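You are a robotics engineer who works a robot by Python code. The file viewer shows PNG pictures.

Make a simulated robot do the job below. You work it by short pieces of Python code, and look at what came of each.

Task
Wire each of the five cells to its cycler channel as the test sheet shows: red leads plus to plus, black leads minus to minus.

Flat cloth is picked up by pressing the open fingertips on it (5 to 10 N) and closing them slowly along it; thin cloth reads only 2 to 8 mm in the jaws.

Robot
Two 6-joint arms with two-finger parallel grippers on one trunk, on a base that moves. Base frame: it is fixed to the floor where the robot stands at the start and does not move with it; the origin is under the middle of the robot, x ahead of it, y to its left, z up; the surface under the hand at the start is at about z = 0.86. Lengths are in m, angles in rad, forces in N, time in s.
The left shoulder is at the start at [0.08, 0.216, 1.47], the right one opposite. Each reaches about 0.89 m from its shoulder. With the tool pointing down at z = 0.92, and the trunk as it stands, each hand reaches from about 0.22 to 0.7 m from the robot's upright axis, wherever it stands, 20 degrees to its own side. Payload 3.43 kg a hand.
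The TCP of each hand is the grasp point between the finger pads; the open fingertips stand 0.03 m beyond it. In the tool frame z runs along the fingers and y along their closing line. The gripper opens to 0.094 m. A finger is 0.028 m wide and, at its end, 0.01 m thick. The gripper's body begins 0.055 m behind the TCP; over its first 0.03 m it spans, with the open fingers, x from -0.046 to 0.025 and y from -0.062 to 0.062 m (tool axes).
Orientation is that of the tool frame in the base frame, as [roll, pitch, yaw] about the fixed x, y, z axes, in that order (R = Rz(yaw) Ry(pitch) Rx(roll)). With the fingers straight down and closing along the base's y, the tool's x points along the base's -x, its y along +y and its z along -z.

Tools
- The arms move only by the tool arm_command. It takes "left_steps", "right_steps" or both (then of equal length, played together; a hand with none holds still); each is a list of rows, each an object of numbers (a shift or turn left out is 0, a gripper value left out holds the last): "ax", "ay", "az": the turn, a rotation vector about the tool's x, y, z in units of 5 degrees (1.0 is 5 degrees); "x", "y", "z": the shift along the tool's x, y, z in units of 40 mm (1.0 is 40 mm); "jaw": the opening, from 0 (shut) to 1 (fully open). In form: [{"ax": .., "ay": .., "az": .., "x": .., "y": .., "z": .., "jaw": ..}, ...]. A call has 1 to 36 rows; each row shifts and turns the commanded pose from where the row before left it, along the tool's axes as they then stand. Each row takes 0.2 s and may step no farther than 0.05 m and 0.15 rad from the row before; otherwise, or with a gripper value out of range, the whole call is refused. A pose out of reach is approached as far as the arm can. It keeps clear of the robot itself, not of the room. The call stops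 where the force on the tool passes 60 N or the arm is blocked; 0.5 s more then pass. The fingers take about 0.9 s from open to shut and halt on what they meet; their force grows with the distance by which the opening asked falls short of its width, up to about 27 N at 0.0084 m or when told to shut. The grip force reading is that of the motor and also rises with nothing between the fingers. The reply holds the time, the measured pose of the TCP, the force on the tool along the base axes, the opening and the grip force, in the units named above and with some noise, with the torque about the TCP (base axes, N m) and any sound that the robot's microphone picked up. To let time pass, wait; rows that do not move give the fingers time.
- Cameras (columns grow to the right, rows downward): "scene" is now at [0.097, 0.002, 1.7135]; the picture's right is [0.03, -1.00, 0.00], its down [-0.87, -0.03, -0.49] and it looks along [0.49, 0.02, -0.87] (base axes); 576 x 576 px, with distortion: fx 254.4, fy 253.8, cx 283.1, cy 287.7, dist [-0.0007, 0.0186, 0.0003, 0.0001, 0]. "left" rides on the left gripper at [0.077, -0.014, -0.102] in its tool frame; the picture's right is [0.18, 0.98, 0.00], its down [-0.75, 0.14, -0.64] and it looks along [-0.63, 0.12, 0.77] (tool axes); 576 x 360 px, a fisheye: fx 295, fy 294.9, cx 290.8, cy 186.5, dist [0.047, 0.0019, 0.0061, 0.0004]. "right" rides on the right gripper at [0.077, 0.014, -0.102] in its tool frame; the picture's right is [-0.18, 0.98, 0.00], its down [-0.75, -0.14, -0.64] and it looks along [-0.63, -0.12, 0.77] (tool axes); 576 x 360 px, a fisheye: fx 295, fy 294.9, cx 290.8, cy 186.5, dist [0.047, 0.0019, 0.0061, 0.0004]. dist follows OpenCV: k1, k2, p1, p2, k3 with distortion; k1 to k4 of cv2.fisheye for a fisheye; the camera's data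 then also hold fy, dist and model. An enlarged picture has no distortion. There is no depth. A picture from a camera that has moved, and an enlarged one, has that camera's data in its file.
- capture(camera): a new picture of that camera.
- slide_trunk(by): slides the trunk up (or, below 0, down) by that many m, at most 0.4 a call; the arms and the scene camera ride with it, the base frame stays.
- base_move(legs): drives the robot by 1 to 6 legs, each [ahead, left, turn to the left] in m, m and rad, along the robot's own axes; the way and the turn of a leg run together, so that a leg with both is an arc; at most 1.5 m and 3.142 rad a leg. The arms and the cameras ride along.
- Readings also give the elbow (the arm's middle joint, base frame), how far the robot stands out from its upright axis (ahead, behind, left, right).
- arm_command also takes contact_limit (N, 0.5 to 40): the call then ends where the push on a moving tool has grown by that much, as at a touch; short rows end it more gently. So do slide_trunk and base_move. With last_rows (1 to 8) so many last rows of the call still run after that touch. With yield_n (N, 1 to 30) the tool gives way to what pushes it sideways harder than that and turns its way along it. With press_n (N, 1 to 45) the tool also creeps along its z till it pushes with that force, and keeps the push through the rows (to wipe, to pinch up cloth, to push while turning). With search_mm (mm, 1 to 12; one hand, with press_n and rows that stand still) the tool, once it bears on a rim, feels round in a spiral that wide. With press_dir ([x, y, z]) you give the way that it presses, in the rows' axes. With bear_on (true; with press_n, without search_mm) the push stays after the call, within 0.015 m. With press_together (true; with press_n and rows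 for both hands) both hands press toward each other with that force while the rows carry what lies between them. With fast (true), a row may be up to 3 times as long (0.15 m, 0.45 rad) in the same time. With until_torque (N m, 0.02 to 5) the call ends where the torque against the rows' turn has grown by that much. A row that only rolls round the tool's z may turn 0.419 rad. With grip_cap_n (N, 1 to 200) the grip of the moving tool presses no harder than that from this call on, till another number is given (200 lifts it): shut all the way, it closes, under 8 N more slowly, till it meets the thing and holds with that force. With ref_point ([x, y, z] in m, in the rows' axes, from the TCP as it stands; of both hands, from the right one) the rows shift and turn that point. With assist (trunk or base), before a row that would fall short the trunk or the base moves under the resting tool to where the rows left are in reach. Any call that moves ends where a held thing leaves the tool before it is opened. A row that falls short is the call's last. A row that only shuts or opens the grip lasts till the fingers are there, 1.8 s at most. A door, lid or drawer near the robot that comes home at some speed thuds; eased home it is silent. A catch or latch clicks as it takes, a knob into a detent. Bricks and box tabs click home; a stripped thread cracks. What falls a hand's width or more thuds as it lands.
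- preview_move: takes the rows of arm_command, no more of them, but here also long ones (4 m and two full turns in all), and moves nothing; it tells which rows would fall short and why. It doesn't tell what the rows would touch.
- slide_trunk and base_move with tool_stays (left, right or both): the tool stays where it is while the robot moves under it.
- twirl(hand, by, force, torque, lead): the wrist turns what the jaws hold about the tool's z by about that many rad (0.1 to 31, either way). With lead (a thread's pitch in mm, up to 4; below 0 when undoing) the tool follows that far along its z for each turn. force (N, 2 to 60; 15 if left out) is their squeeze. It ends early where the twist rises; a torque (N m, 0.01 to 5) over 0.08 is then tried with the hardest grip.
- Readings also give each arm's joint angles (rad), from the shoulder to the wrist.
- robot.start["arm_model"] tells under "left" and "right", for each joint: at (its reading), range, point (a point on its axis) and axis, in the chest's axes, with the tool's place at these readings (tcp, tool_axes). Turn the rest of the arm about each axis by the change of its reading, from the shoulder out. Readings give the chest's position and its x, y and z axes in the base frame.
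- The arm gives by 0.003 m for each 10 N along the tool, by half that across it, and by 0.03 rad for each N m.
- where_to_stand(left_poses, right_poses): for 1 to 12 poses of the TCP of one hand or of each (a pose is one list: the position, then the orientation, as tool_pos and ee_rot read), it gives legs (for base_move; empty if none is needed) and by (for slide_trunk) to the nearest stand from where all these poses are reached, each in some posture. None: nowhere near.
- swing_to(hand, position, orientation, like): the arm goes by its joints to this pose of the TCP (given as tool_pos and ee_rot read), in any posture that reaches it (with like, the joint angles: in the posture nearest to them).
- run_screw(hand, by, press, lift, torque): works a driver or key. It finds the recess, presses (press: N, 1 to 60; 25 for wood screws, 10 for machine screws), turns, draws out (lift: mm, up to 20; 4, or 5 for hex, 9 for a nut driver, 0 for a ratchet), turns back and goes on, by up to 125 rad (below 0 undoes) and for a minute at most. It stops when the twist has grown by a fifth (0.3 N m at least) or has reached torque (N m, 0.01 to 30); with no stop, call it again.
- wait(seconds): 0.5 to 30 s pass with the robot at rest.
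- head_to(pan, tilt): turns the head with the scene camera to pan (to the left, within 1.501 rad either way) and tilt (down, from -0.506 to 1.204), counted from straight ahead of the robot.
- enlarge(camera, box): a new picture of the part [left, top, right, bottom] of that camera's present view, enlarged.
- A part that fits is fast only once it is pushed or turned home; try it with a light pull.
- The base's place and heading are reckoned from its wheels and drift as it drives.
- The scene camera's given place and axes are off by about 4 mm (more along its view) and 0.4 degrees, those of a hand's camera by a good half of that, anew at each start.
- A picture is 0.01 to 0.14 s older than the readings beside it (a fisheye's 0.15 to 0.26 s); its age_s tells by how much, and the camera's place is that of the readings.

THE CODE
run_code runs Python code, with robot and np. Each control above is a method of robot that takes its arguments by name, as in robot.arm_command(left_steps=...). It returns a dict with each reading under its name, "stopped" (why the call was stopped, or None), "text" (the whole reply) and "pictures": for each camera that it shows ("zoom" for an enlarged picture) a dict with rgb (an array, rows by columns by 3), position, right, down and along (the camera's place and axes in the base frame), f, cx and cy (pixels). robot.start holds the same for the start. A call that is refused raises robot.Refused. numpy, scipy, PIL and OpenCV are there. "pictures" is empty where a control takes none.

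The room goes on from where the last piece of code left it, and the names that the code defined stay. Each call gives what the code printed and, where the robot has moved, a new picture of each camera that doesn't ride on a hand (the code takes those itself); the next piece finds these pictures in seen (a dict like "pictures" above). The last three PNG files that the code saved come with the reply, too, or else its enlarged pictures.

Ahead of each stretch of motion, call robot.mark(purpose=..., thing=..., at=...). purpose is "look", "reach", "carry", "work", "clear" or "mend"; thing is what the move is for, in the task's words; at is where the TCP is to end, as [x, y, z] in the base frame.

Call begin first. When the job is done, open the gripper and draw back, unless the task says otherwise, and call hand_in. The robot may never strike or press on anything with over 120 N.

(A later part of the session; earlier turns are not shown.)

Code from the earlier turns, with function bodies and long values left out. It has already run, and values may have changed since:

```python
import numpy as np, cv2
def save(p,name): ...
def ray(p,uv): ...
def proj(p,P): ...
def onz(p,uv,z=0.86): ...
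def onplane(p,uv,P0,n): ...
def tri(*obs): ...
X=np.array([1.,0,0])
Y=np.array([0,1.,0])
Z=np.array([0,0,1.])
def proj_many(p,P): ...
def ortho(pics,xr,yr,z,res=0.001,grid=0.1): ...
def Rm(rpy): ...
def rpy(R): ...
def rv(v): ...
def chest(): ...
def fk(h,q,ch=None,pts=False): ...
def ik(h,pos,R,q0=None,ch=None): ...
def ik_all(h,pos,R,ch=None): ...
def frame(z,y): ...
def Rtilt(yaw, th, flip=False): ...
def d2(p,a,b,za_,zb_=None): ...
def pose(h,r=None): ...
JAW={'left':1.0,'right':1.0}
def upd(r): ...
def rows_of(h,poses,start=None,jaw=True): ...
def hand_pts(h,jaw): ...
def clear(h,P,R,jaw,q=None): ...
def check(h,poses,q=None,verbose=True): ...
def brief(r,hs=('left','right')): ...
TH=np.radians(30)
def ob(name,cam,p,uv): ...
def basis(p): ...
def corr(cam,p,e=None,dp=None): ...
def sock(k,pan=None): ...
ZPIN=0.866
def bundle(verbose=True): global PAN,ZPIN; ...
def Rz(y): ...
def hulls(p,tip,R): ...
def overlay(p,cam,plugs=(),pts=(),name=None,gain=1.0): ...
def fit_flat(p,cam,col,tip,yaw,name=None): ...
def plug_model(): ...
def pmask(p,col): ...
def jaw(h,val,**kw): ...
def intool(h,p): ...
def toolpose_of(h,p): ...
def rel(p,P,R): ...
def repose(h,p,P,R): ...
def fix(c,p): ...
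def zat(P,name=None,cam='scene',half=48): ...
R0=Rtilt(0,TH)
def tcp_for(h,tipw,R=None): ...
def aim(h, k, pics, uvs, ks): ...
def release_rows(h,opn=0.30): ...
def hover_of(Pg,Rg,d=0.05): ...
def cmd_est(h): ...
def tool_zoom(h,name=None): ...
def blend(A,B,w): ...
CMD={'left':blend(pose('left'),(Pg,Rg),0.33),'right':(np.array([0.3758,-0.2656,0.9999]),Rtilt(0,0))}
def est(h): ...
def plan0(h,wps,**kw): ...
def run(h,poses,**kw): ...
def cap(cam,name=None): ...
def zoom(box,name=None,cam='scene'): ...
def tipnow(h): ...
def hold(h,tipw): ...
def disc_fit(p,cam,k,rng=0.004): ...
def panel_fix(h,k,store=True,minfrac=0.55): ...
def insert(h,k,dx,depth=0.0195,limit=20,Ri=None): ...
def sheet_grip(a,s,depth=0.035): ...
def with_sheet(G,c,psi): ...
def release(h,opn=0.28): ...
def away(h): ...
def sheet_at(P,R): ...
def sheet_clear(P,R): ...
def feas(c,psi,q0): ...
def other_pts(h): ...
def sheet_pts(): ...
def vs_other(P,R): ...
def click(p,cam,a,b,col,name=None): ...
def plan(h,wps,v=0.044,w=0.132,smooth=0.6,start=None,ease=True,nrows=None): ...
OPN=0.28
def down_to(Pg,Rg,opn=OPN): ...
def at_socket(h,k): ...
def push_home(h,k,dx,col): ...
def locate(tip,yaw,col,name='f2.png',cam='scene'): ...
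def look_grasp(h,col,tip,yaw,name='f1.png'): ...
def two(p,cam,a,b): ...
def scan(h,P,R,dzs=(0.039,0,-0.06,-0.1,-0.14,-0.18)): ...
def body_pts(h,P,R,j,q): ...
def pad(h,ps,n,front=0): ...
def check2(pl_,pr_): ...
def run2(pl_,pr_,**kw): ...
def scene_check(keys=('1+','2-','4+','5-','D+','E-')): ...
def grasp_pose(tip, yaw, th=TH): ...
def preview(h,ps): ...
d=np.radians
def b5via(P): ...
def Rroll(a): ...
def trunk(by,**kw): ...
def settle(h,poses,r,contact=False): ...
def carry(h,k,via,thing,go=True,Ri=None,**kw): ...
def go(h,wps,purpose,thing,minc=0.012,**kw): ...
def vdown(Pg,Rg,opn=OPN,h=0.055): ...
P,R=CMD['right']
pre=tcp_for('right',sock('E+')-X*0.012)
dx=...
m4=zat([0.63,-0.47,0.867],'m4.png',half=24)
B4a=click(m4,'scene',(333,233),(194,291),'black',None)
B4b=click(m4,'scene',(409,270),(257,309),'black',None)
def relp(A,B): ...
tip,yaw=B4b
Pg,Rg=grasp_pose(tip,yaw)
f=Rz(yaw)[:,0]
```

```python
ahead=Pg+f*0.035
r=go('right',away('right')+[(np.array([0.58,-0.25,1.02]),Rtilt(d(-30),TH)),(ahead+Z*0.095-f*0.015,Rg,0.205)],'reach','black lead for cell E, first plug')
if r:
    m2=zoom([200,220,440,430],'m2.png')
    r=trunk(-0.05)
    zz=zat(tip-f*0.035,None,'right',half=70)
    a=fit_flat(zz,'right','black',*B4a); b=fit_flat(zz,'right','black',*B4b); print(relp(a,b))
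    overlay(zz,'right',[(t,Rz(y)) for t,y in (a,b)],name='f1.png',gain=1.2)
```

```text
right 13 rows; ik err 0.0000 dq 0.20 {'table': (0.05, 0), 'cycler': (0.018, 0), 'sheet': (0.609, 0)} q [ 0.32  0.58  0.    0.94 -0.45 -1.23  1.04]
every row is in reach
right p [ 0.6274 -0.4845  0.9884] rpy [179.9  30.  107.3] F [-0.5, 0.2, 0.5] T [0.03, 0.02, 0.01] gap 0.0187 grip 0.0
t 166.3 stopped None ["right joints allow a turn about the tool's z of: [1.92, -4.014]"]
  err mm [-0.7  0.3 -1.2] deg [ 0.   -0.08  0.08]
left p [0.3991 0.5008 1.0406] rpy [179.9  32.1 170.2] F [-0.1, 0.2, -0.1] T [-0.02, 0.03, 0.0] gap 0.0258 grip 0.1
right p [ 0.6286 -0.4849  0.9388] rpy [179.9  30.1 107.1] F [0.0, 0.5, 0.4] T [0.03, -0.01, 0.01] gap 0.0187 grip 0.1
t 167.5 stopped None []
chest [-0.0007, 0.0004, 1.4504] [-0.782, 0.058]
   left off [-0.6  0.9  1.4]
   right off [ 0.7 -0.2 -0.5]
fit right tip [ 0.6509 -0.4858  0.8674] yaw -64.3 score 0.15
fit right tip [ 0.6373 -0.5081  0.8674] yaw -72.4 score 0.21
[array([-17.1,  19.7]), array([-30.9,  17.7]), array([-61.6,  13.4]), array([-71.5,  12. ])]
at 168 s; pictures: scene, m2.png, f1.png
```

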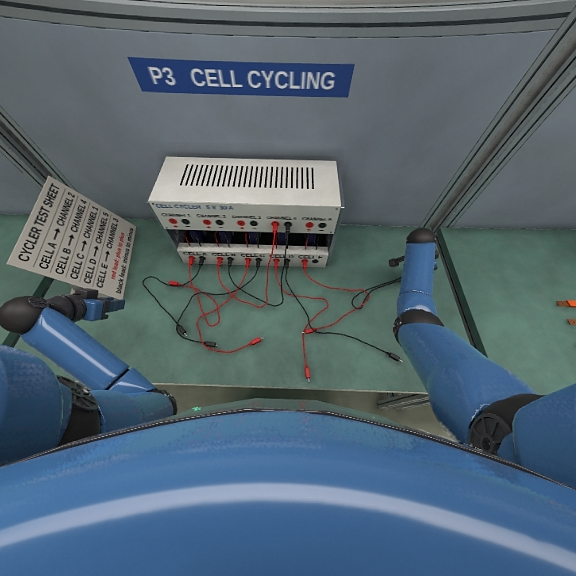

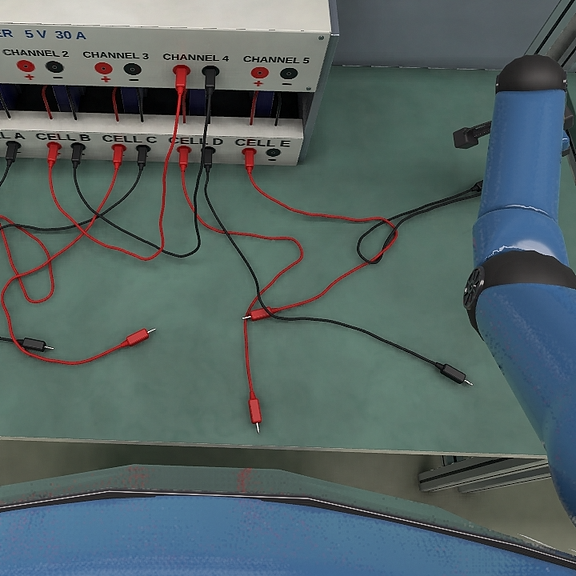

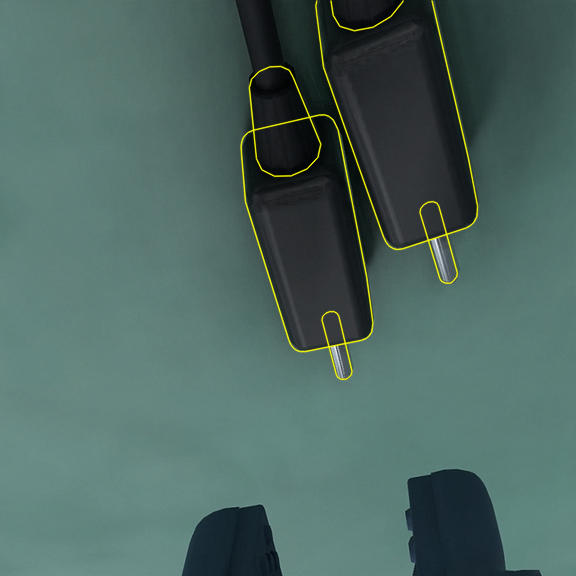

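```python
tip=b[0]*0.7+B4b[0]*0.3; yaw=(b[1]+B4b[1])/2; Pg,Rg=grasp_pose(tip,yaw); f=Rz(yaw)[:,0]; ahead=Pg+f*0.035
robot.mark(purpose='reach',thing='black lead for cell E, first plug',at=Pg.tolist())
r=run('right',plan0('right',[(ahead-Rg[:,2]*0.02,Rg),(ahead,Rg,None,0.4)],v=0.03))
g=zoom([200,20,380,200],'g.png','right')
if np.linalg.norm(r['right_force'])<3:
    r=run('right',plan0('right',[(Pg,Rg)],nrows=5),contact_limit=6)
    look_grasp('right','black',tip,yaw); g2=zoom([200,20,380,200],'g2.png','right')
```

```text
right p [ 0.633  -0.4981  0.8955] rpy [179.8  30.1 107.1] F [0.5, 0.1, -0.4] T [0.0, -0.02, -0.01] gap 0.0187 grip 0.1
t 168.7 stopped None ["right joints allow a turn about the tool's z of: [1.745, -4.014]"]
  err mm [-0.6 -0.1  0.9] deg [-0.08 -0.21 -0.23]
right p [ 0.6226 -0.4646  0.8928] rpy [179.9  30.1 107.1] F [-0.1, 0.9, 0.4] T [0.01, 0.03, -0.01] gap 0.0187 grip 0.1
t 170.5 stopped None ["right joints allow a turn about the tool's z of: [1.745, -4.014]"]
  err mm [-0.5  0.  -1.8] deg [-0.11 -0.12 -0.23]
fit right tip [ 0.6337 -0.5017  0.8674] yaw -76.8 score 0.18
  along diff 7.5 mm, side -1.0 mm, yaw diff -4.2
tip in tool [-0.0227 -0.0007  0.0454]
at 171 s; pictures: scene, g.png, f1.png, g2.png
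```

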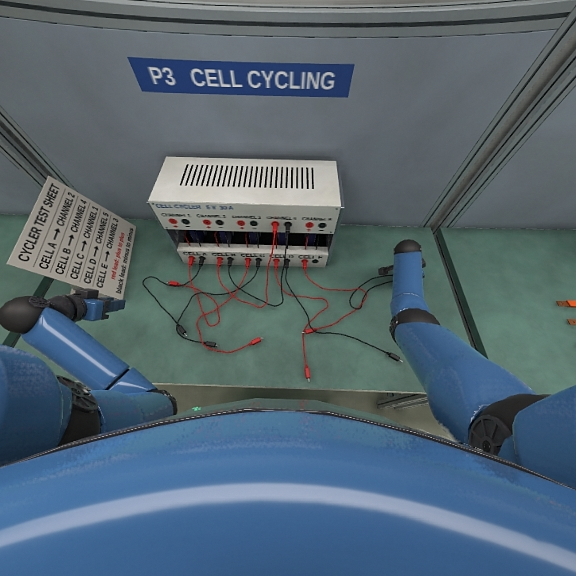

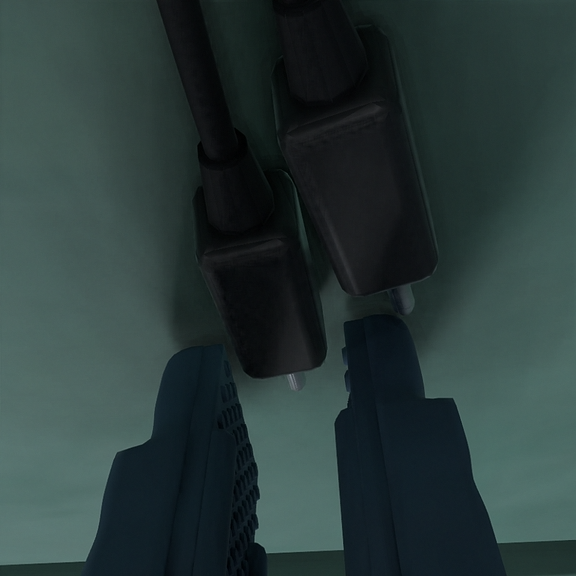

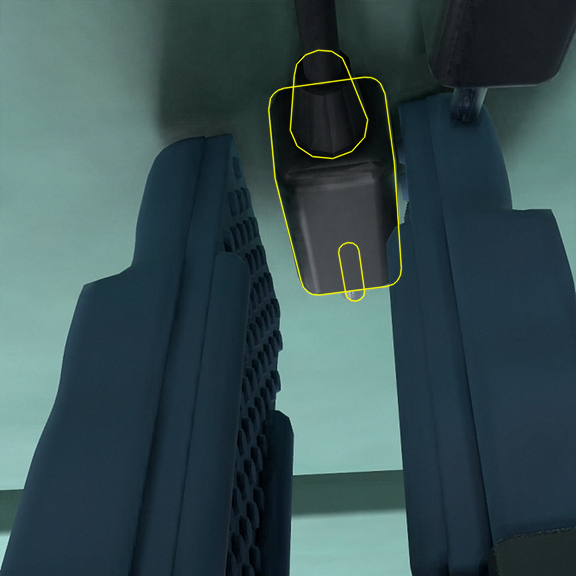

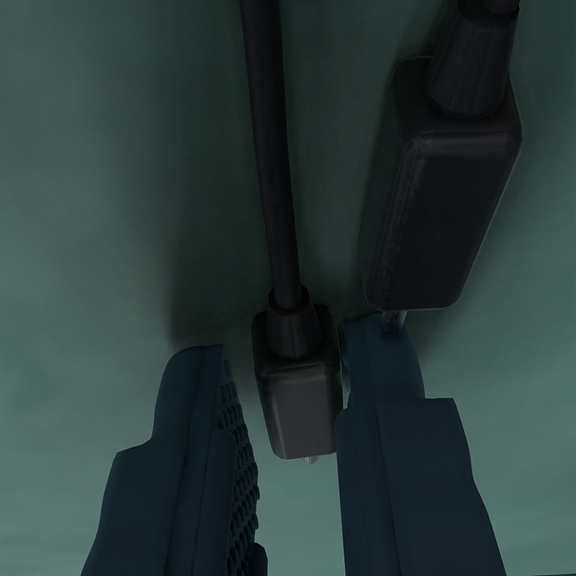

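```python
t_,yw=fit_flat(tool_zoom('right'),'right','black',tip,yaw)
tip=t_+f*0.0008; yaw=yaw+(yw-yaw)*0.5; Pg,Rg=grasp_pose(tip,yaw); Pg=Pg+Z*0.0003
r=run('right',plan0('right',[(Pg,Rg)],nrows=2))
t_,yw=look_grasp('right','black',tip,yaw)
```

```text
fit right tip [ 0.6336 -0.5017  0.8674] yaw -76.8 score 0.17
right p [ 0.6213 -0.4564  0.8947] rpy [179.7  30.1 105.6] F [-0.5, 0.2, -0.1] T [-0.01, -0.01, 0.01] gap 0.0187 grip 0.1
t 171.3 stopped None ["right joints allow a turn about the tool's z of: [1.745, -4.189]"]
  err mm [-0.4  1.7 -0.2] deg [-0.02 -0.24  0.44]
fit right tip [ 0.6341 -0.5013  0.8674] yaw -76.8 score 0.17
  along diff 1.1 mm, side 0.5 mm, yaw diff -2.1
tip in tool [-0.0264  0.0002  0.0472]
at 171 s; pictures: scene, f1.png
```

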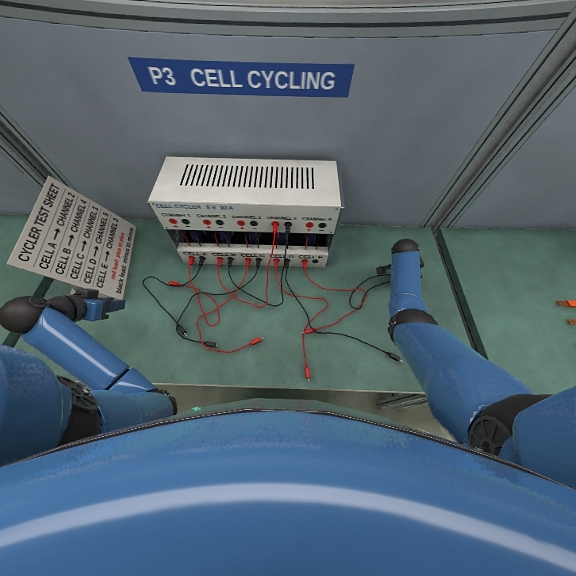

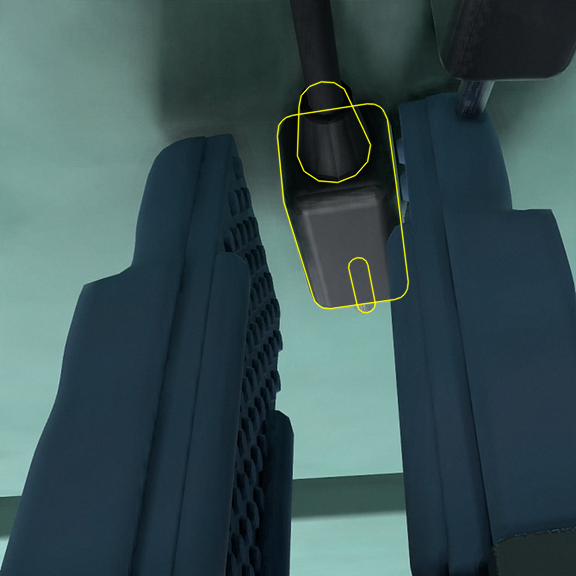

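```python
r=jaw('right',0)
P,R=CMD['right']; pre=tcp_for('right',sock('E-')-X*0.012)
dx=carry('right','E-',[(P+Z*0.04+f*0.004,R),(np.array([0.57,-0.33,1.0]),Rtilt(d(-38),TH)),(np.array([0.545,-0.17,0.98]),Rtilt(d(-3),TH)),(pre-X*0.045+Z*0.022-Y*0.008,R0)],'black lead to cell E minus')
m2=zoom([270,225,460,415],'m2.png')
```

```text
right p [ 0.6215 -0.4563  0.8943] rpy [179.9  30.  105.4] F [0.5, -0.3, 0.0] T [0.05, -0.01, 0.03] gap 0.0127 grip 26.9
t 172.1 stopped None ["right joints allow a turn about the tool's z of: [1.745, -4.189]"]
right 15 rows; ik err 0.0000 dq 0.20 {'table': (0.021, 0), 'cycler': (0.032, 14), 'sheet': (0.644, 14)} q [-0.25  0.24  0.    1.45 -0.13 -1.18  0.27]
every row is in reach
right p [ 0.6075 -0.1053  0.9287] rpy [-179.9   29.9 -179.9] F [0.3, -0.5, -0.8] T [0.0, 0.03, 0.02] gap 0.0127 grip 27.3
t 175.6 stopped None ["right joints allow a turn about the tool's z of: [2.618, -3.142]"]
  err mm [-0.8  0.4  0.2] deg [-0.13  0.09  0.02]
   D+ [ 0.65 -0.14] seen 0.76
   D- [ 0.02 -0.18] seen 0.72
   E+ [-0.56 -0.4 ] seen 0.74
   E- [-0.76 -0.08] seen 0.28
  tool is off by mm [ 1.15  0.5  -0.26]
  tip-sock mm [-11.4   0.7  -0.2]
at 176 s; pictures: scene, h1.png, h2.png, m2.png
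```

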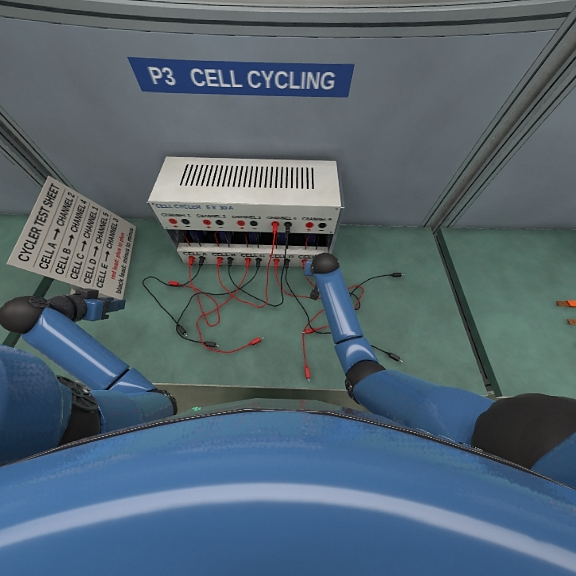

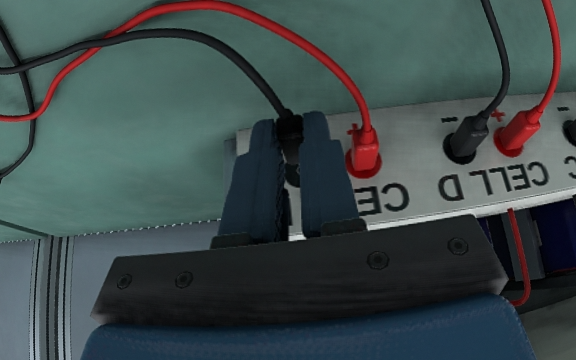

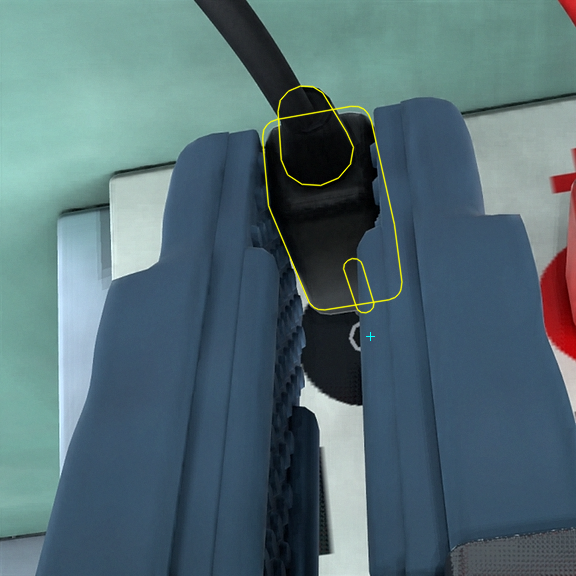

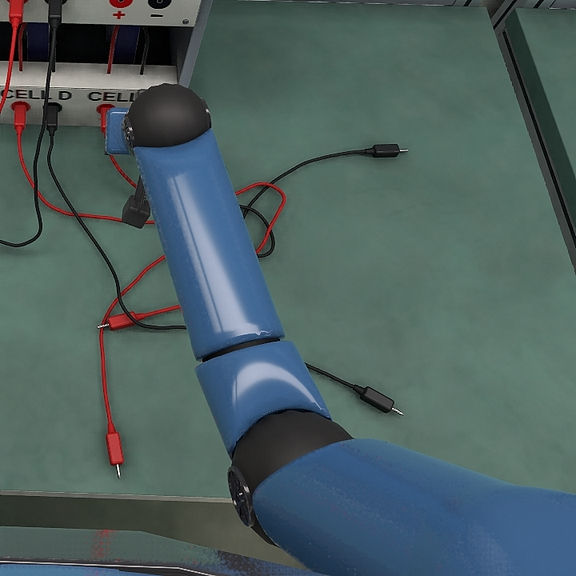

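```python
push_home('right','E-',dx+Z*0.0005,'black')
B5o=click(m2,'scene',(404,414),(354,387),'black',None); B5o=locate(*B5o,'black','f1.png')
R3n=click(m2,'scene',(120,478),(110,421),'red',None); R3n=locate(*R3n,'red','f2.png')
for n_,g in (('B5o',B5o),('R3n',R3n)): print(n_,scan('right',*grasp_pose(*g),(0.039,0.02,0,-0.02)))
```

```text
right p [ 0.6336 -0.1056  0.9285] rpy [-179.9   29.3 -179.9] F [-4.9, 1.6, 0.2] T [0.03, 0.11, 0.03] gap 0.0127 grip 27.0
t 177.7 stopped stopped in row 6 (right hand): the force on the tool changed by as much as was asked; the commanded pose now lies on the row's line, as far along as the tool got ["right joints allow a turn about the tool's z of: [2.618, -3.142]", 'heard: snap', "stopped in row 6 (right hand): the force on the tool changed by as much as was asked; the commanded pose now lies on the row's line, as far along as the tool got"]
  err mm [-6.4  0.7  0.3] deg [-0.1   0.7   0.01]
  tip-sock mm [12.9  0.1 -0.6]
released: F [-0.2, -0.5, 1.1] gap 0.027 off [ 0.1  0.3 -0.2] []
fit scene tip [ 0.3058 -0.3789  0.8674] yaw -121.1 score 0.35
fit scene tip [ 0.3062 -0.3793  0.8674] yaw -120.5 score 0.28
fit scene tip [ 0.2327 -0.0774  0.8674] yaw -170.5 score 0.47
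fit scene tip [ 0.2325 -0.0777  0.8674] yaw -170.5 score 0.45
B5o ['1.58/-1.67/2.0', '1.65/-1.73/2.0', '1.72/-1.78/1.9', '1.79/-1.84/1.9']
R3n ['1.48/-1.95/-2.8', '1.55/-2.01/-2.8', 'x0.014', 'x0.027']
at 179 s; pictures: scene, h3.png, f1.png, f2.png
```

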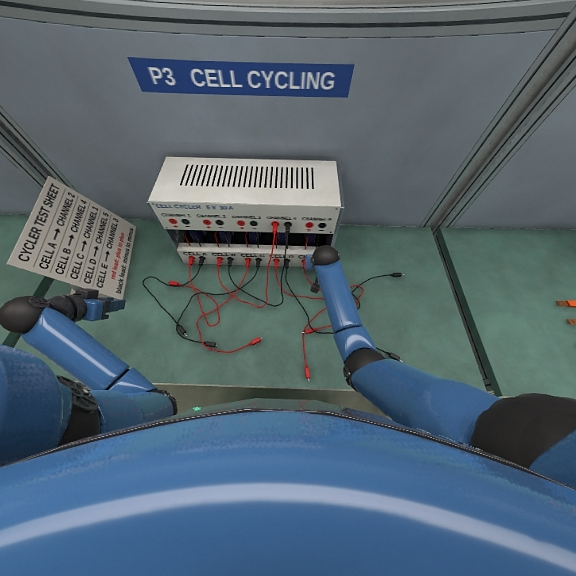

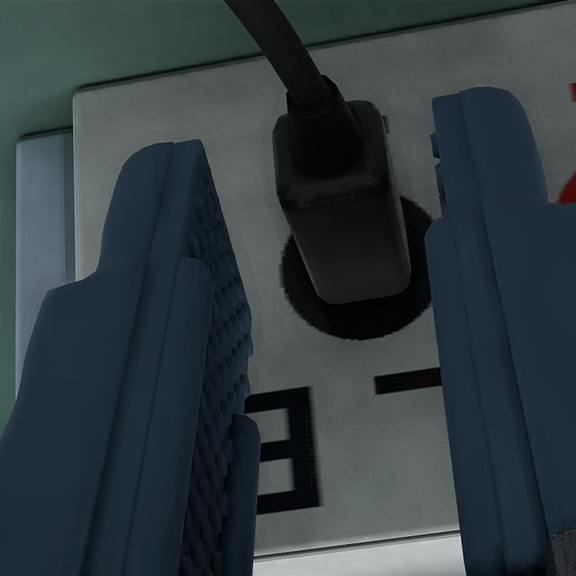

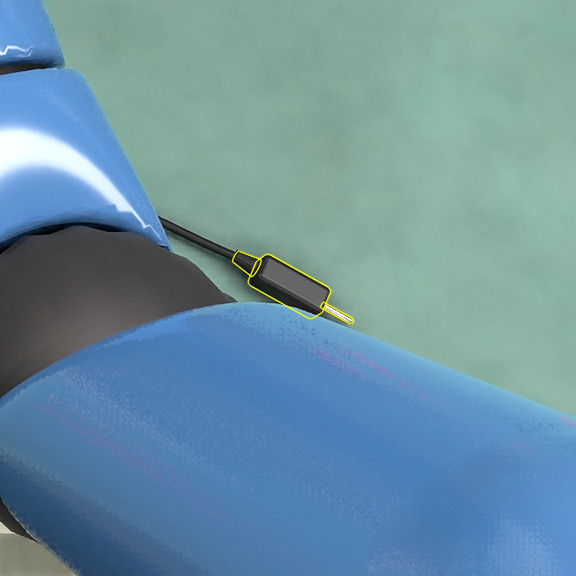

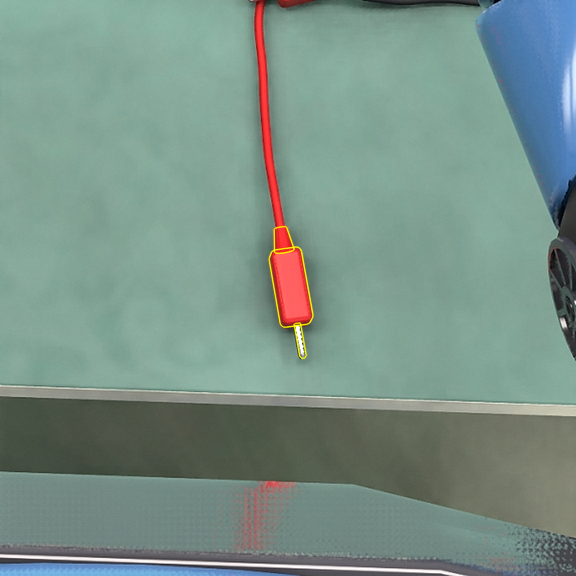

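```python
tip,yaw=B5o; Pg,Rg=grasp_pose(tip,yaw); f=Rz(yaw)[:,0]
r=go('right',away('right')+[(np.array([0.45,-0.24,1.0]),Rtilt(d(-60),d(28))),(Pg+Z*0.06-f*0.008,Rtilt(yaw+d(6),d(26)),OPN),(Pg+Z*0.02-f*0.004,Rg,OPN,0.7),(Pg,Rg,OPN,0.35)],'reach','black lead of cell D, second plug')
if r:
    look_grasp('right','black',tip,yaw); m2=zoom([240,220,440,420],'m2.png')
```

```text
right 21 rows; ik err 0.0000 dq 0.17 {'table': (0.002, 20), 'cycler': (0.02, 0), 'sheet': (0.649, 0)} q [ 0.12 -0.14  0.    1.78 -0.49 -1.83  1.9 ]
every row is in reach
right p [ 0.3286 -0.3391  0.8946] rpy [-179.7   30.    59.8] F [0.1, -0.3, 0.1] T [-0.01, 0.01, 0.02] gap 0.027 grip 0.0
t 183.1 stopped None ["right joints allow a turn about the tool's z of: [1.047, -4.887]"]
  err mm [-1.   0.6 -0. ] deg [0.14 0.18 0.11]
fit right tip [ 0.3097 -0.3767  0.8674] yaw -120.6 score 0.22
  along diff 4.0 mm, side 1.7 mm, yaw diff -0.1
tip in tool [-0.0241  0.0024  0.0464]
at 183 s; pictures: scene, f1.png, m2.png
```

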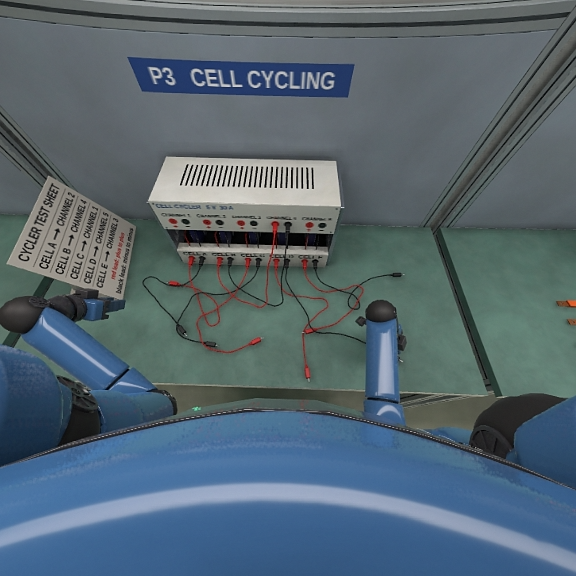

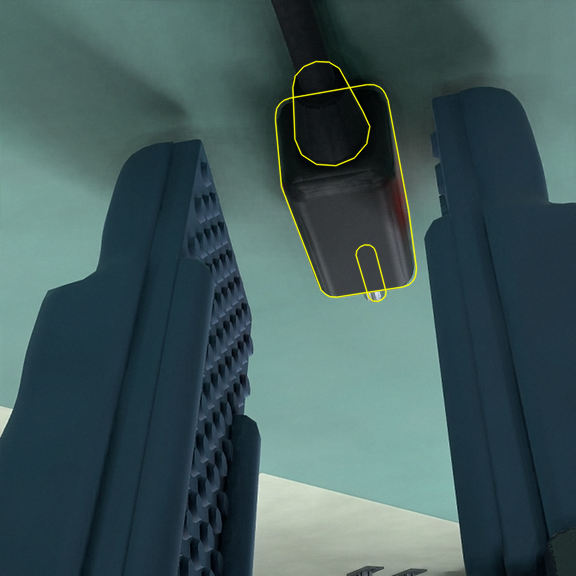

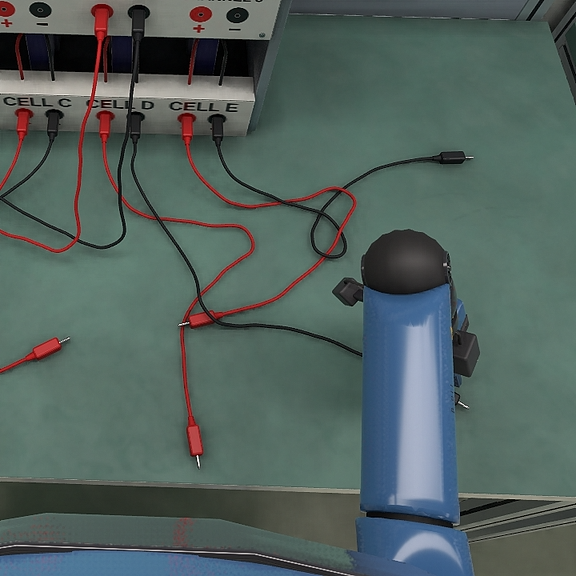

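```python
r=jaw('right',0)
P,R=CMD['right']; pre=tcp_for('right',sock('5-')-X*0.012)
dx=carry('right','5-',[(P+Z*0.035,Rtilt(yaw+d(5),d(27))),(np.array([0.39,-0.27,0.985]),Rtilt(d(-72),d(27))),(np.array([0.48,-0.17,1.08]),Rtilt(d(-25),d(33))),(pre-X*0.05-Y*0.008,Rtilt(d(-2),TH))],'black lead of cell D to channel 5 minus')
m2=zoom([240,220,440,420],'m2.png')
```

```text
right p [ 0.3287 -0.3391  0.8944] rpy [-179.7   30.    59.8] F [-0.1, 0.0, -0.3] T [0.01, 0.01, 0.0] gap 0.0128 grip 26.9
t 183.8 stopped None ["right joints allow a turn about the tool's z of: [1.047, -4.887]"]
right 19 rows; ik err 0.0000 dq 0.12 {'table': (0.019, 0), 'cycler': (0.029, 18), 'sheet': (0.701, 17)} q [-0.25  0.39  0.    1.86 -0.13 -1.74  0.2 ]
every row is in reach
right p [ 0.6105 -0.1065  1.1242] rpy [-179.9   30.   180. ] F [-0.9, 0.2, -0.6] T [0.03, -0.03, 0.01] gap 0.0128 grip 27.0
t 188.1 stopped None ["right joints allow a turn about the tool's z of: [2.793, -3.142]"]
  err mm [-0.6 -0.8  1. ] deg [-0.08 -0.02 -0.08]
   4+ [ 2.1  -0.64] seen 0.75
   4- [ 1.36 -0.69] seen 0.72
   5+ [ 0.7  -0.72] seen 1.00
   5- [ 0.15 -0.56] seen 0.24
  tool is off by mm [ 1.68 -0.49 -0.05]
  tip-sock mm [-10.7  -1.    0.6]
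at 188 s; pictures: scene, h1.png, h2.png, m2.png
```

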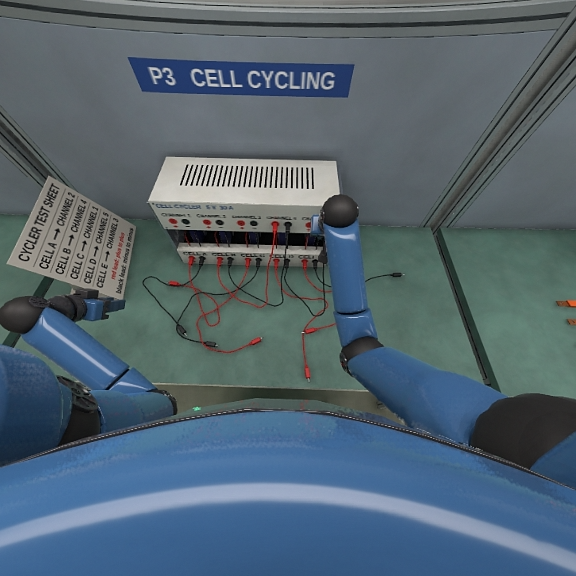

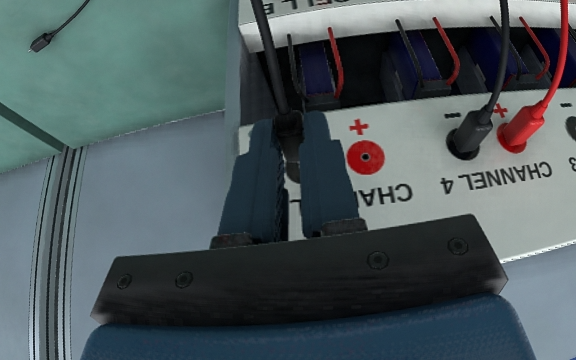

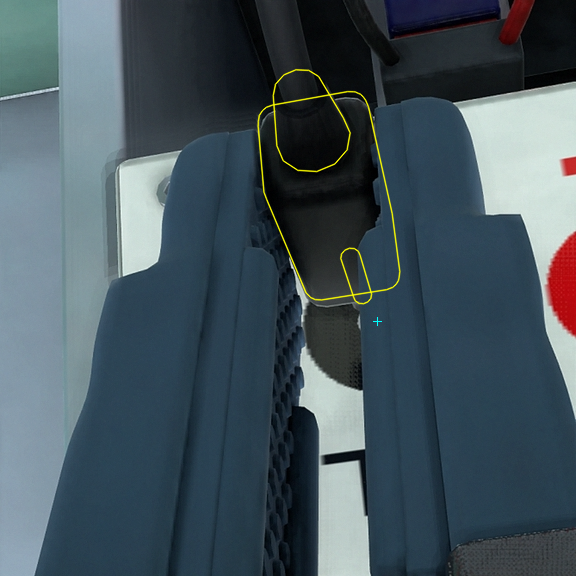

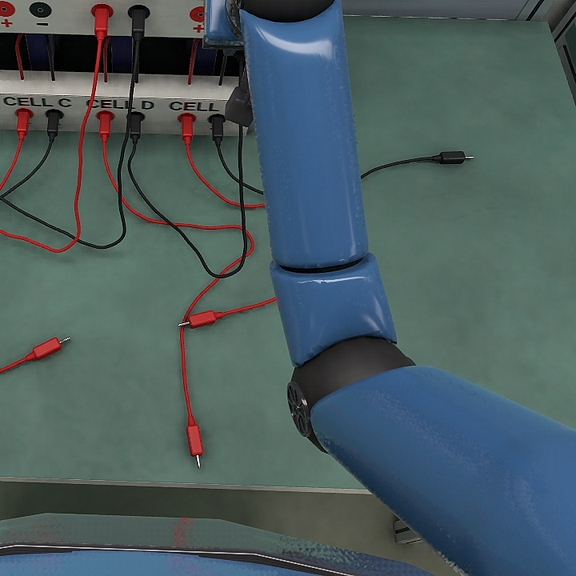

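```python
push_home('right','5-',dx+Z*0.0008,'black')
R4b=click(m2,'scene',(179,325),(226,315),'red',None); R4b=locate(*R4b,'red','f1.png')
m3=zat([0.46,-0.08,0.867],'m3.png',half=36)
```

```text
right p [ 0.6354 -0.1063  1.1225] rpy [-179.9   29.3  179.9] F [-11.8, -2.2, 0.2] T [-0.06, 0.28, -0.02] gap 0.0128 grip 27.0
t 190.0 stopped None ["right joints allow a turn about the tool's z of: [2.793, -3.142]", 'heard: snap']
  err mm [-6.8 -1.4  0.5] deg [-0.11  0.67 -0.15]
  tip-sock mm [11.9 -0.8 -1.2]
released: F [0.2, 0.2, 0.2] gap 0.0271 off [-1.2  0.6  0.3] []
fit scene tip [ 0.393  -0.0556  0.8674] yaw 106.1 score 0.43
fit scene tip [ 0.3924 -0.0553  0.8674] yaw 106.0 score 0.43
at 192 s; pictures: scene, h3.png, f1.png, m3.png
```

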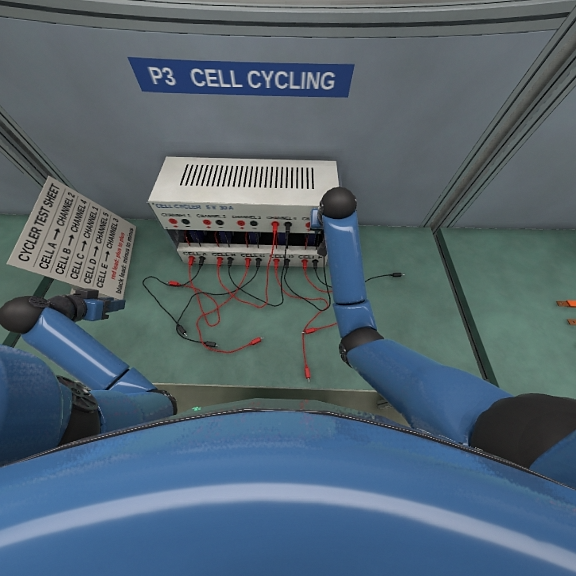

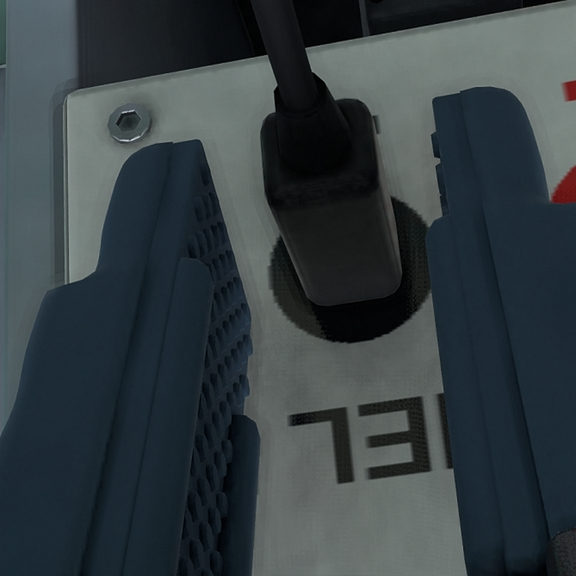

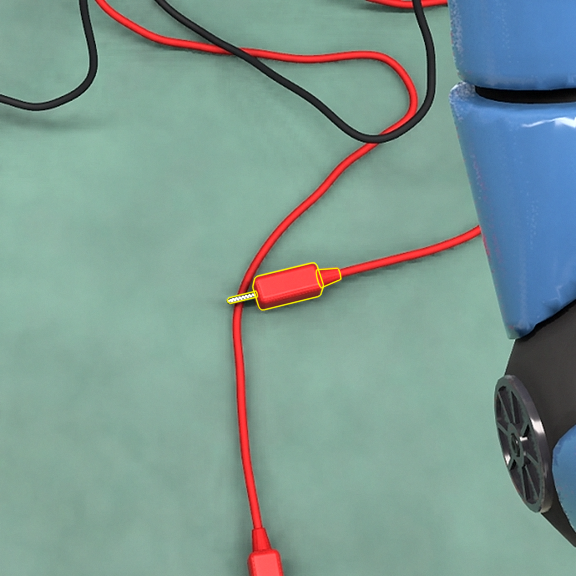

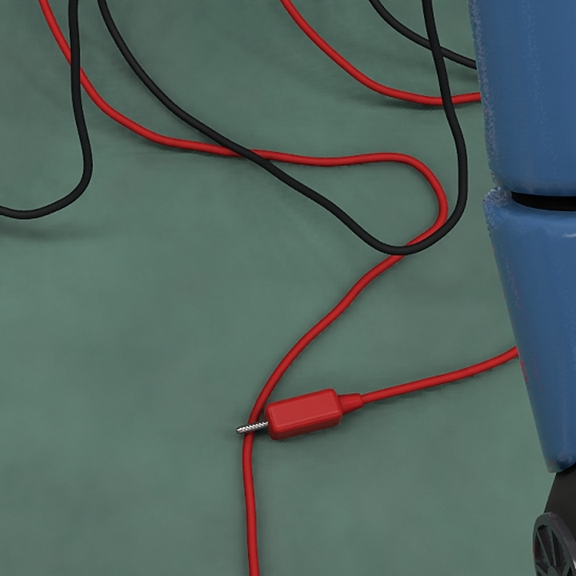

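```python
tip,yaw=R4b; Pg,Rg=grasp_pose(tip,yaw); f=Rz(yaw)[:,0]
r=go('right',away('right')+[(np.array([0.48,-0.11,1.13]),Rtilt(d(15),d(33))),(np.array([0.41,-0.11,1.01]),Rtilt(d(70),TH))]+vdown(Pg,Rg),'reach','red lead of cell E, second plug')
if r: look_grasp('right','red',tip,yaw)
```

```text
right 20 rows; ik err 0.0000 dq 0.15 {'table': (0.002, 19), 'cycler': (0.018, 0), 'sheet': (0.661, 18)} q [-0.05 -0.01  0.    1.64  0.52 -1.74 -1.74]
every row is in reach
right p [ 0.405  -0.099   0.8944] rpy [179.8  30.4 -74.3] F [-0.2, -0.8, 0.8] T [0.0, 0.01, -0.01] gap 0.0271 grip 0.1
t 196.0 stopped None ["right joints allow a turn about the tool's z of: [4.712, -1.222]"]
  err mm [-0.1  0.5 -0.2] deg [ 0.3   0.27 -0.17]
fit right tip [ 0.3944 -0.0609  0.8674] yaw 106.6 score 0.29
  along diff 6.0 mm, side -0.4 mm, yaw diff 0.6
tip in tool [-0.0226 -0.0003  0.0461]
at 196 s; pictures: scene, f1.png
```

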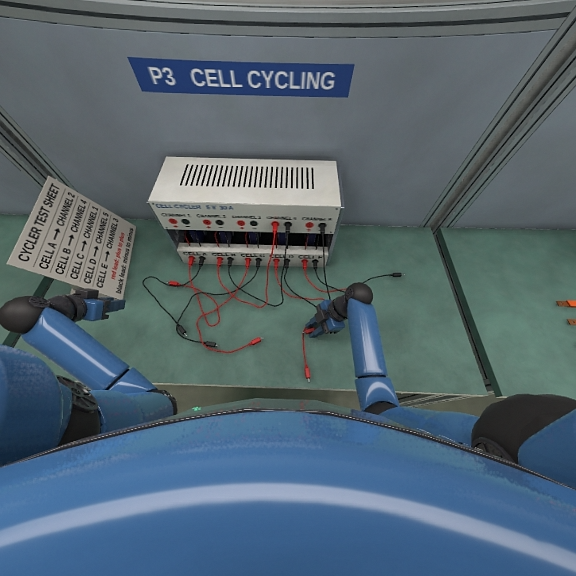

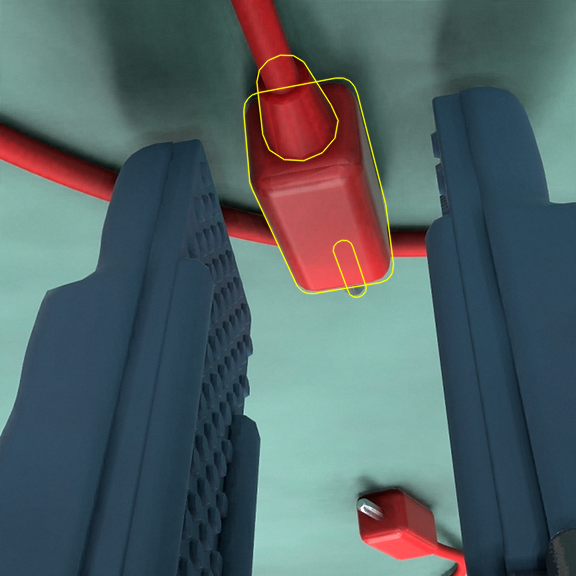

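```python
t3=locate(tip,yaw,'red','f2.png')
g=tool_zoom('right')
zsave=ZPIN
for dz in (0.001,0,-0.001,-0.002,-0.003):
    ZPIN=zsave+dz; print(dz,end=' '); fit_flat(g,'right','red',tip,yaw)
ZPIN=zsave
scene_check(('1+','2-','3+'))
print(CMD['right'][0],pose('right')[0],g['given']['position']-g['position'])
zz=zat(Pg,None,half=30); P,R=est('right')
overlay(zz,'scene',[],[P+R@np.array([x,y,0.029]) for x in (-.0135,.0135) for y in (-.0135,.0135)],'f3.png',gain=1.3);
```

```text
fit scene tip [ 0.3919 -0.0548  0.8674] yaw 107.4 score 0.35
0.001 fit right tip [ 0.3959 -0.0613  0.8684] yaw 104.6 score 0.22
0 fit right tip [ 0.3944 -0.0609  0.8674] yaw 106.6 score 0.29
-0.001 fit right tip [ 0.3945 -0.059   0.8664] yaw 106.1 score 0.33
-0.002 fit right tip [ 0.3942 -0.0573  0.8654] yaw 106.1 score 0.35
-0.003 fit right tip [ 0.3939 -0.0557  0.8644] yaw 106.3 score 0.34
1+ [-0.1  0.2] 1.0 | 2- [-0.1 -0.1] 1.0 | 3+ [-0.  -0.1] 1.0 | [0.097  0.0022 1.6953]
[ 0.4051 -0.0994  0.8946] [ 0.405  -0.099   0.8944] [-0.0011 -0.0004 -0.0013]
at 196 s; pictures: f2.png, f3.png
```

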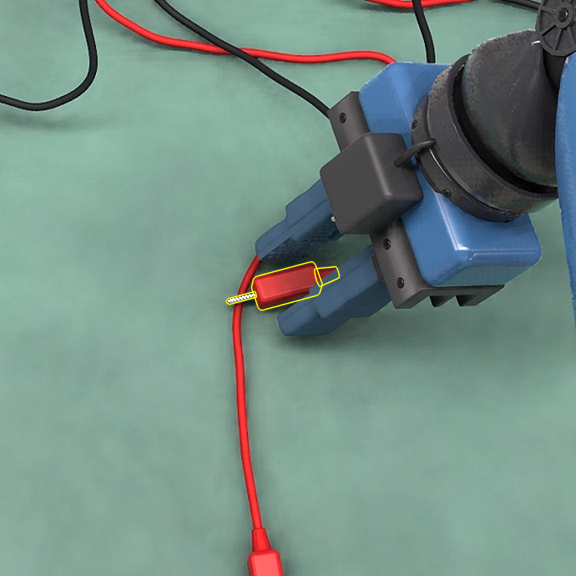

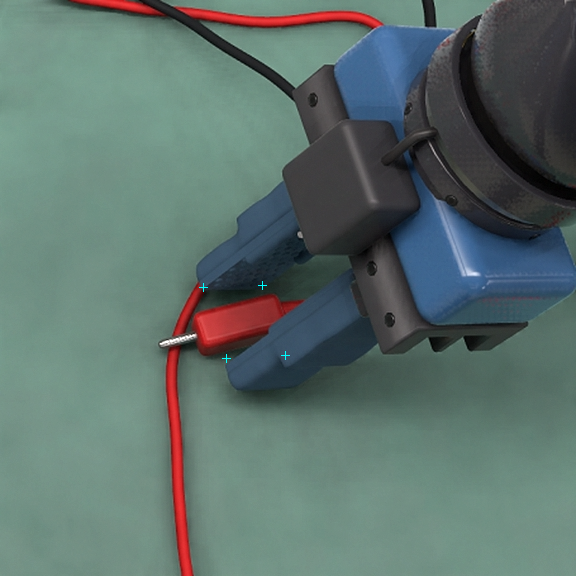

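```python
P,R=CMD['right']
r=run('right',[(P-Z*0.0017-f*0.001,R,JAW['right'])])
def look_grasp(h,col,tip,yaw,name='f1.png'):
    global ZPIN
    import io,contextlib
    g=tool_zoom(h); zs=ZPIN; out=[]; f=Rz(yaw)[:,0]
    try:
        for dz in (0.002,0.001,0,-0.001,-0.002,-0.003,-0.004):
            ZPIN=zs+dz; buf=io.StringIO()
            with contextlib.redirect_stdout(buf): t_,yw=fit_flat(g,h,col,tip+f*0.0,yaw)
            out.append((dz,float(buf.getvalue().split()[-1]),t_,yw))
    finally: ZPIN=zs
    print('  dz,score,along',[(round(o[0]*1e3),o[1],round(float((tip-o[2])@f)*1e3,1)) for o in out])
    sc=np.array([o[1] for o in out]); al=np.array([(tip-o[2])@f for o in out]); dzs=np.array([o[0] for o in out])
    w=np.exp((sc-sc.max())/0.02-0.5*(al/0.002)**2-0.5*(dzs/0.0016)**2); w/=w.sum()
    t_=sum(wi*o[2] for wi,o in zip(w,out)); yw=sum(wi*o[3] for wi,o in zip(w,out))
    print('  dz %.1f along %.1f side %.1f yaw diff %.1f'%((t_[2]-zs)*1e3,(tip-t_)@f*1e3,(t_-tip)@Rz(yaw)[:,1]*1e3,np.degrees(yw-yaw)))
    hold(h,t_); print('  ahead of TCP %.1f, below %.1f'%((t_-est(h)[0])@f*1e3,(est(h)[0]-t_)[2]*1e3))
    if name: overlay(g,h,[(t_,Rz(yw))],name=name,gain=1.5)
    return t_,yw
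look_grasp('right','red',tip,yaw)
```

```text
right p [ 0.4045 -0.0999  0.8922] rpy [179.8  30.4 -74.3] F [-1.1, 0.5, 0.7] T [0.02, 0.01, 0.04] gap 0.027 grip 0.1
t 196.4 stopped None ["right joints allow a turn about the tool's z of: [4.712, -1.222]"]
  err mm [-0.8  0.5 -0.7] deg [ 0.23  0.2  -0.19]
  dz,score,along [(2, 0.2, 9.9), (1, 0.25, 7.7), (0, 0.3, 5.6), (-1, 0.34, 3.9), (-2, 0.34, 2.1), (-3, 0.31, 0.4), (-4, 0.28, -0.4)]
  dz -1.8 along 2.5 side -0.8 yaw diff 0.2
tip in tool [-0.0245 -0.0012  0.0454]
  ahead of TCP 44.0, below 26.9
at 196 s; pictures: scene, f1.png
```

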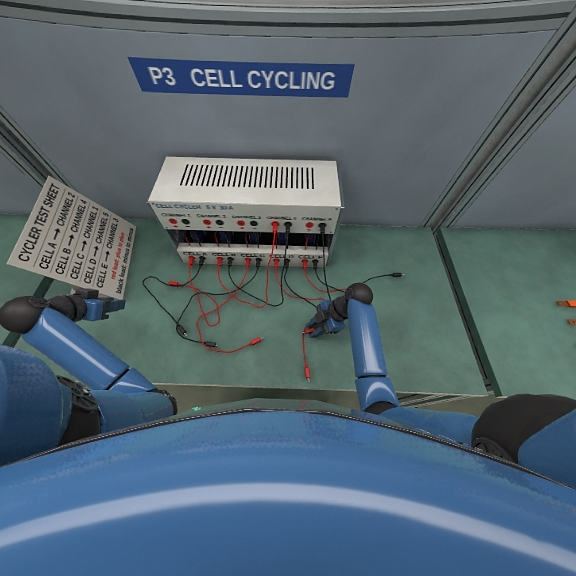

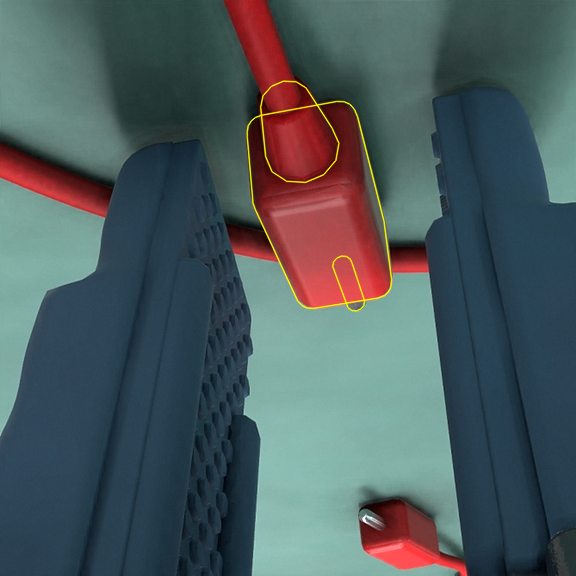

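```python
r=jaw('right',0)
P,R=CMD['right']; pre=tcp_for('right',sock('3+')-X*0.012)
robot.mark(purpose='carry',thing='red lead of cell E to channel 3 plus',at=(pre+X*0.026).tolist())
ps=plan0('right',[(P+Z*0.04,R),(np.array([0.415,-0.04,1.01]),Rtilt(d(75),d(32))),(np.array([0.45,0.07,1.11]),Rtilt(d(35),d(34)))],v=0.035,w=0.11)
e,w,q=check('right',ps)
if e<1e-3 and preview('right',ps): r=run('right',ps)
m2=zoom([240,200,440,400],'m2.png'); cap('right','h1.png');
```

```text
right p [ 0.405  -0.0999  0.8922] rpy [179.9  30.4 -74.3] F [1.7, 0.0, 1.3] T [-0.01, -0.02, 0.0] gap 0.013 grip 26.8
t 197.1 stopped None ["right joints allow a turn about the tool's z of: [4.712, -1.222]"]
right 14 rows; ik err 0.0000 dq 0.16 {'table': (0.016, 0), 'cycler': (0.176, 13), 'sheet': (0.546, 13)} q [-0.67  0.15  0.    2.15 -0.03 -1.7   0.05]
every row is in reach
right p [0.4484 0.0702 1.1115] rpy [-179.9   34.1 -144.7] F [-0.2, 0.4, -1.1] T [-0.03, -0.01, -0.01] gap 0.0129 grip 27.6
t 200.5 stopped None ["right joints allow a turn about the tool's z of: [2.967, -2.967]"]
  err mm [-1.6  0.2  1.5] deg [-0.02 -0.19  0.19]
at 200 s; pictures: scene, m2.png, h1.png
```

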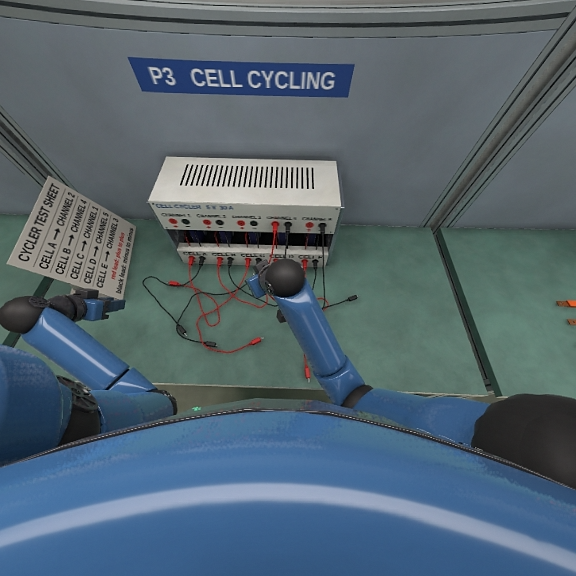

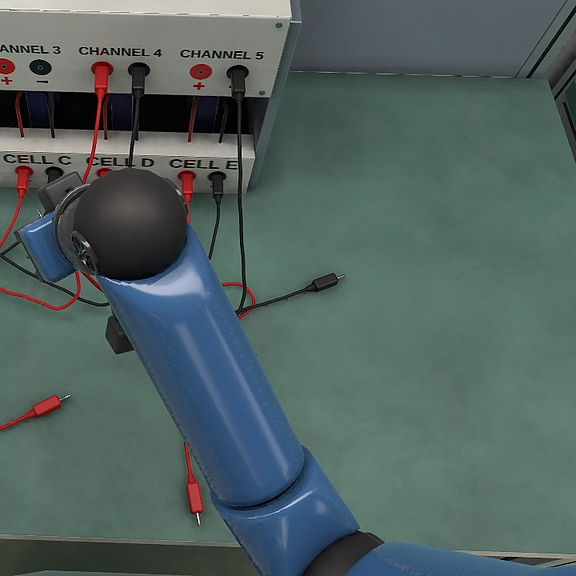

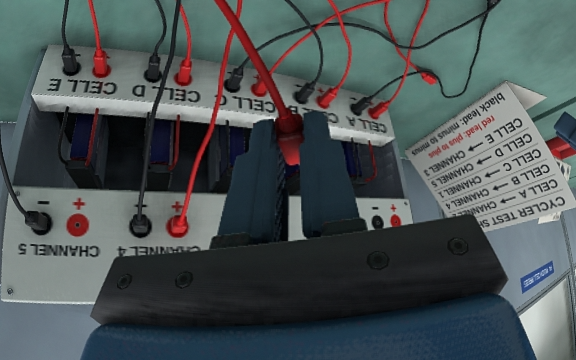

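```python
dx=carry('right','3+',[(pre-X*0.06+Z*0.004-Y*0.012,Rtilt(d(7),TH))],'red lead of cell E to channel 3 plus',v=0.035)
m2=zoom([250,230,410,390],'m2.png')
```

```text
right 8 rows; ik err 0.0000 dq 0.14 {'table': (0.213, 0), 'cycler': (0.028, 7), 'sheet': (0.479, 7)} q [-0.71  0.69  0.    1.32 -0.33 -1.6   0.63]
every row is in reach
right p [0.6102 0.1495 1.1212] rpy [ 179.9   29.9 -179.9] F [-0.8, -0.3, -0.5] T [0.0, 0.02, -0.02] gap 0.0129 grip 26.5
t 202.4 stopped None ["right joints allow a turn about the tool's z of: [2.269, -3.491]"]
  err mm [-1.3 -0.4 -0.9] deg [0.13 0.09 0.17]
   1- [ 1.17 -0.76] seen 1.00
   2+ [ 0.7  -0.75] seen 1.00
   2- [ 0.57 -0.69] seen 1.00
   3+ [ 0.58 -0.5 ] seen 0.29
   3- [ 0.11 -0.55] seen 0.25
   4+ [ 0.19 -0.56] seen 0.74
   4- [ 0.11 -0.43] seen 0.76
  tool is off by mm [ 0.51 -0.5   0.47]
  tip-sock mm [-12.3  -0.7  -0.1]
at 203 s; pictures: scene, h1.png, h2.png, m2.png
```

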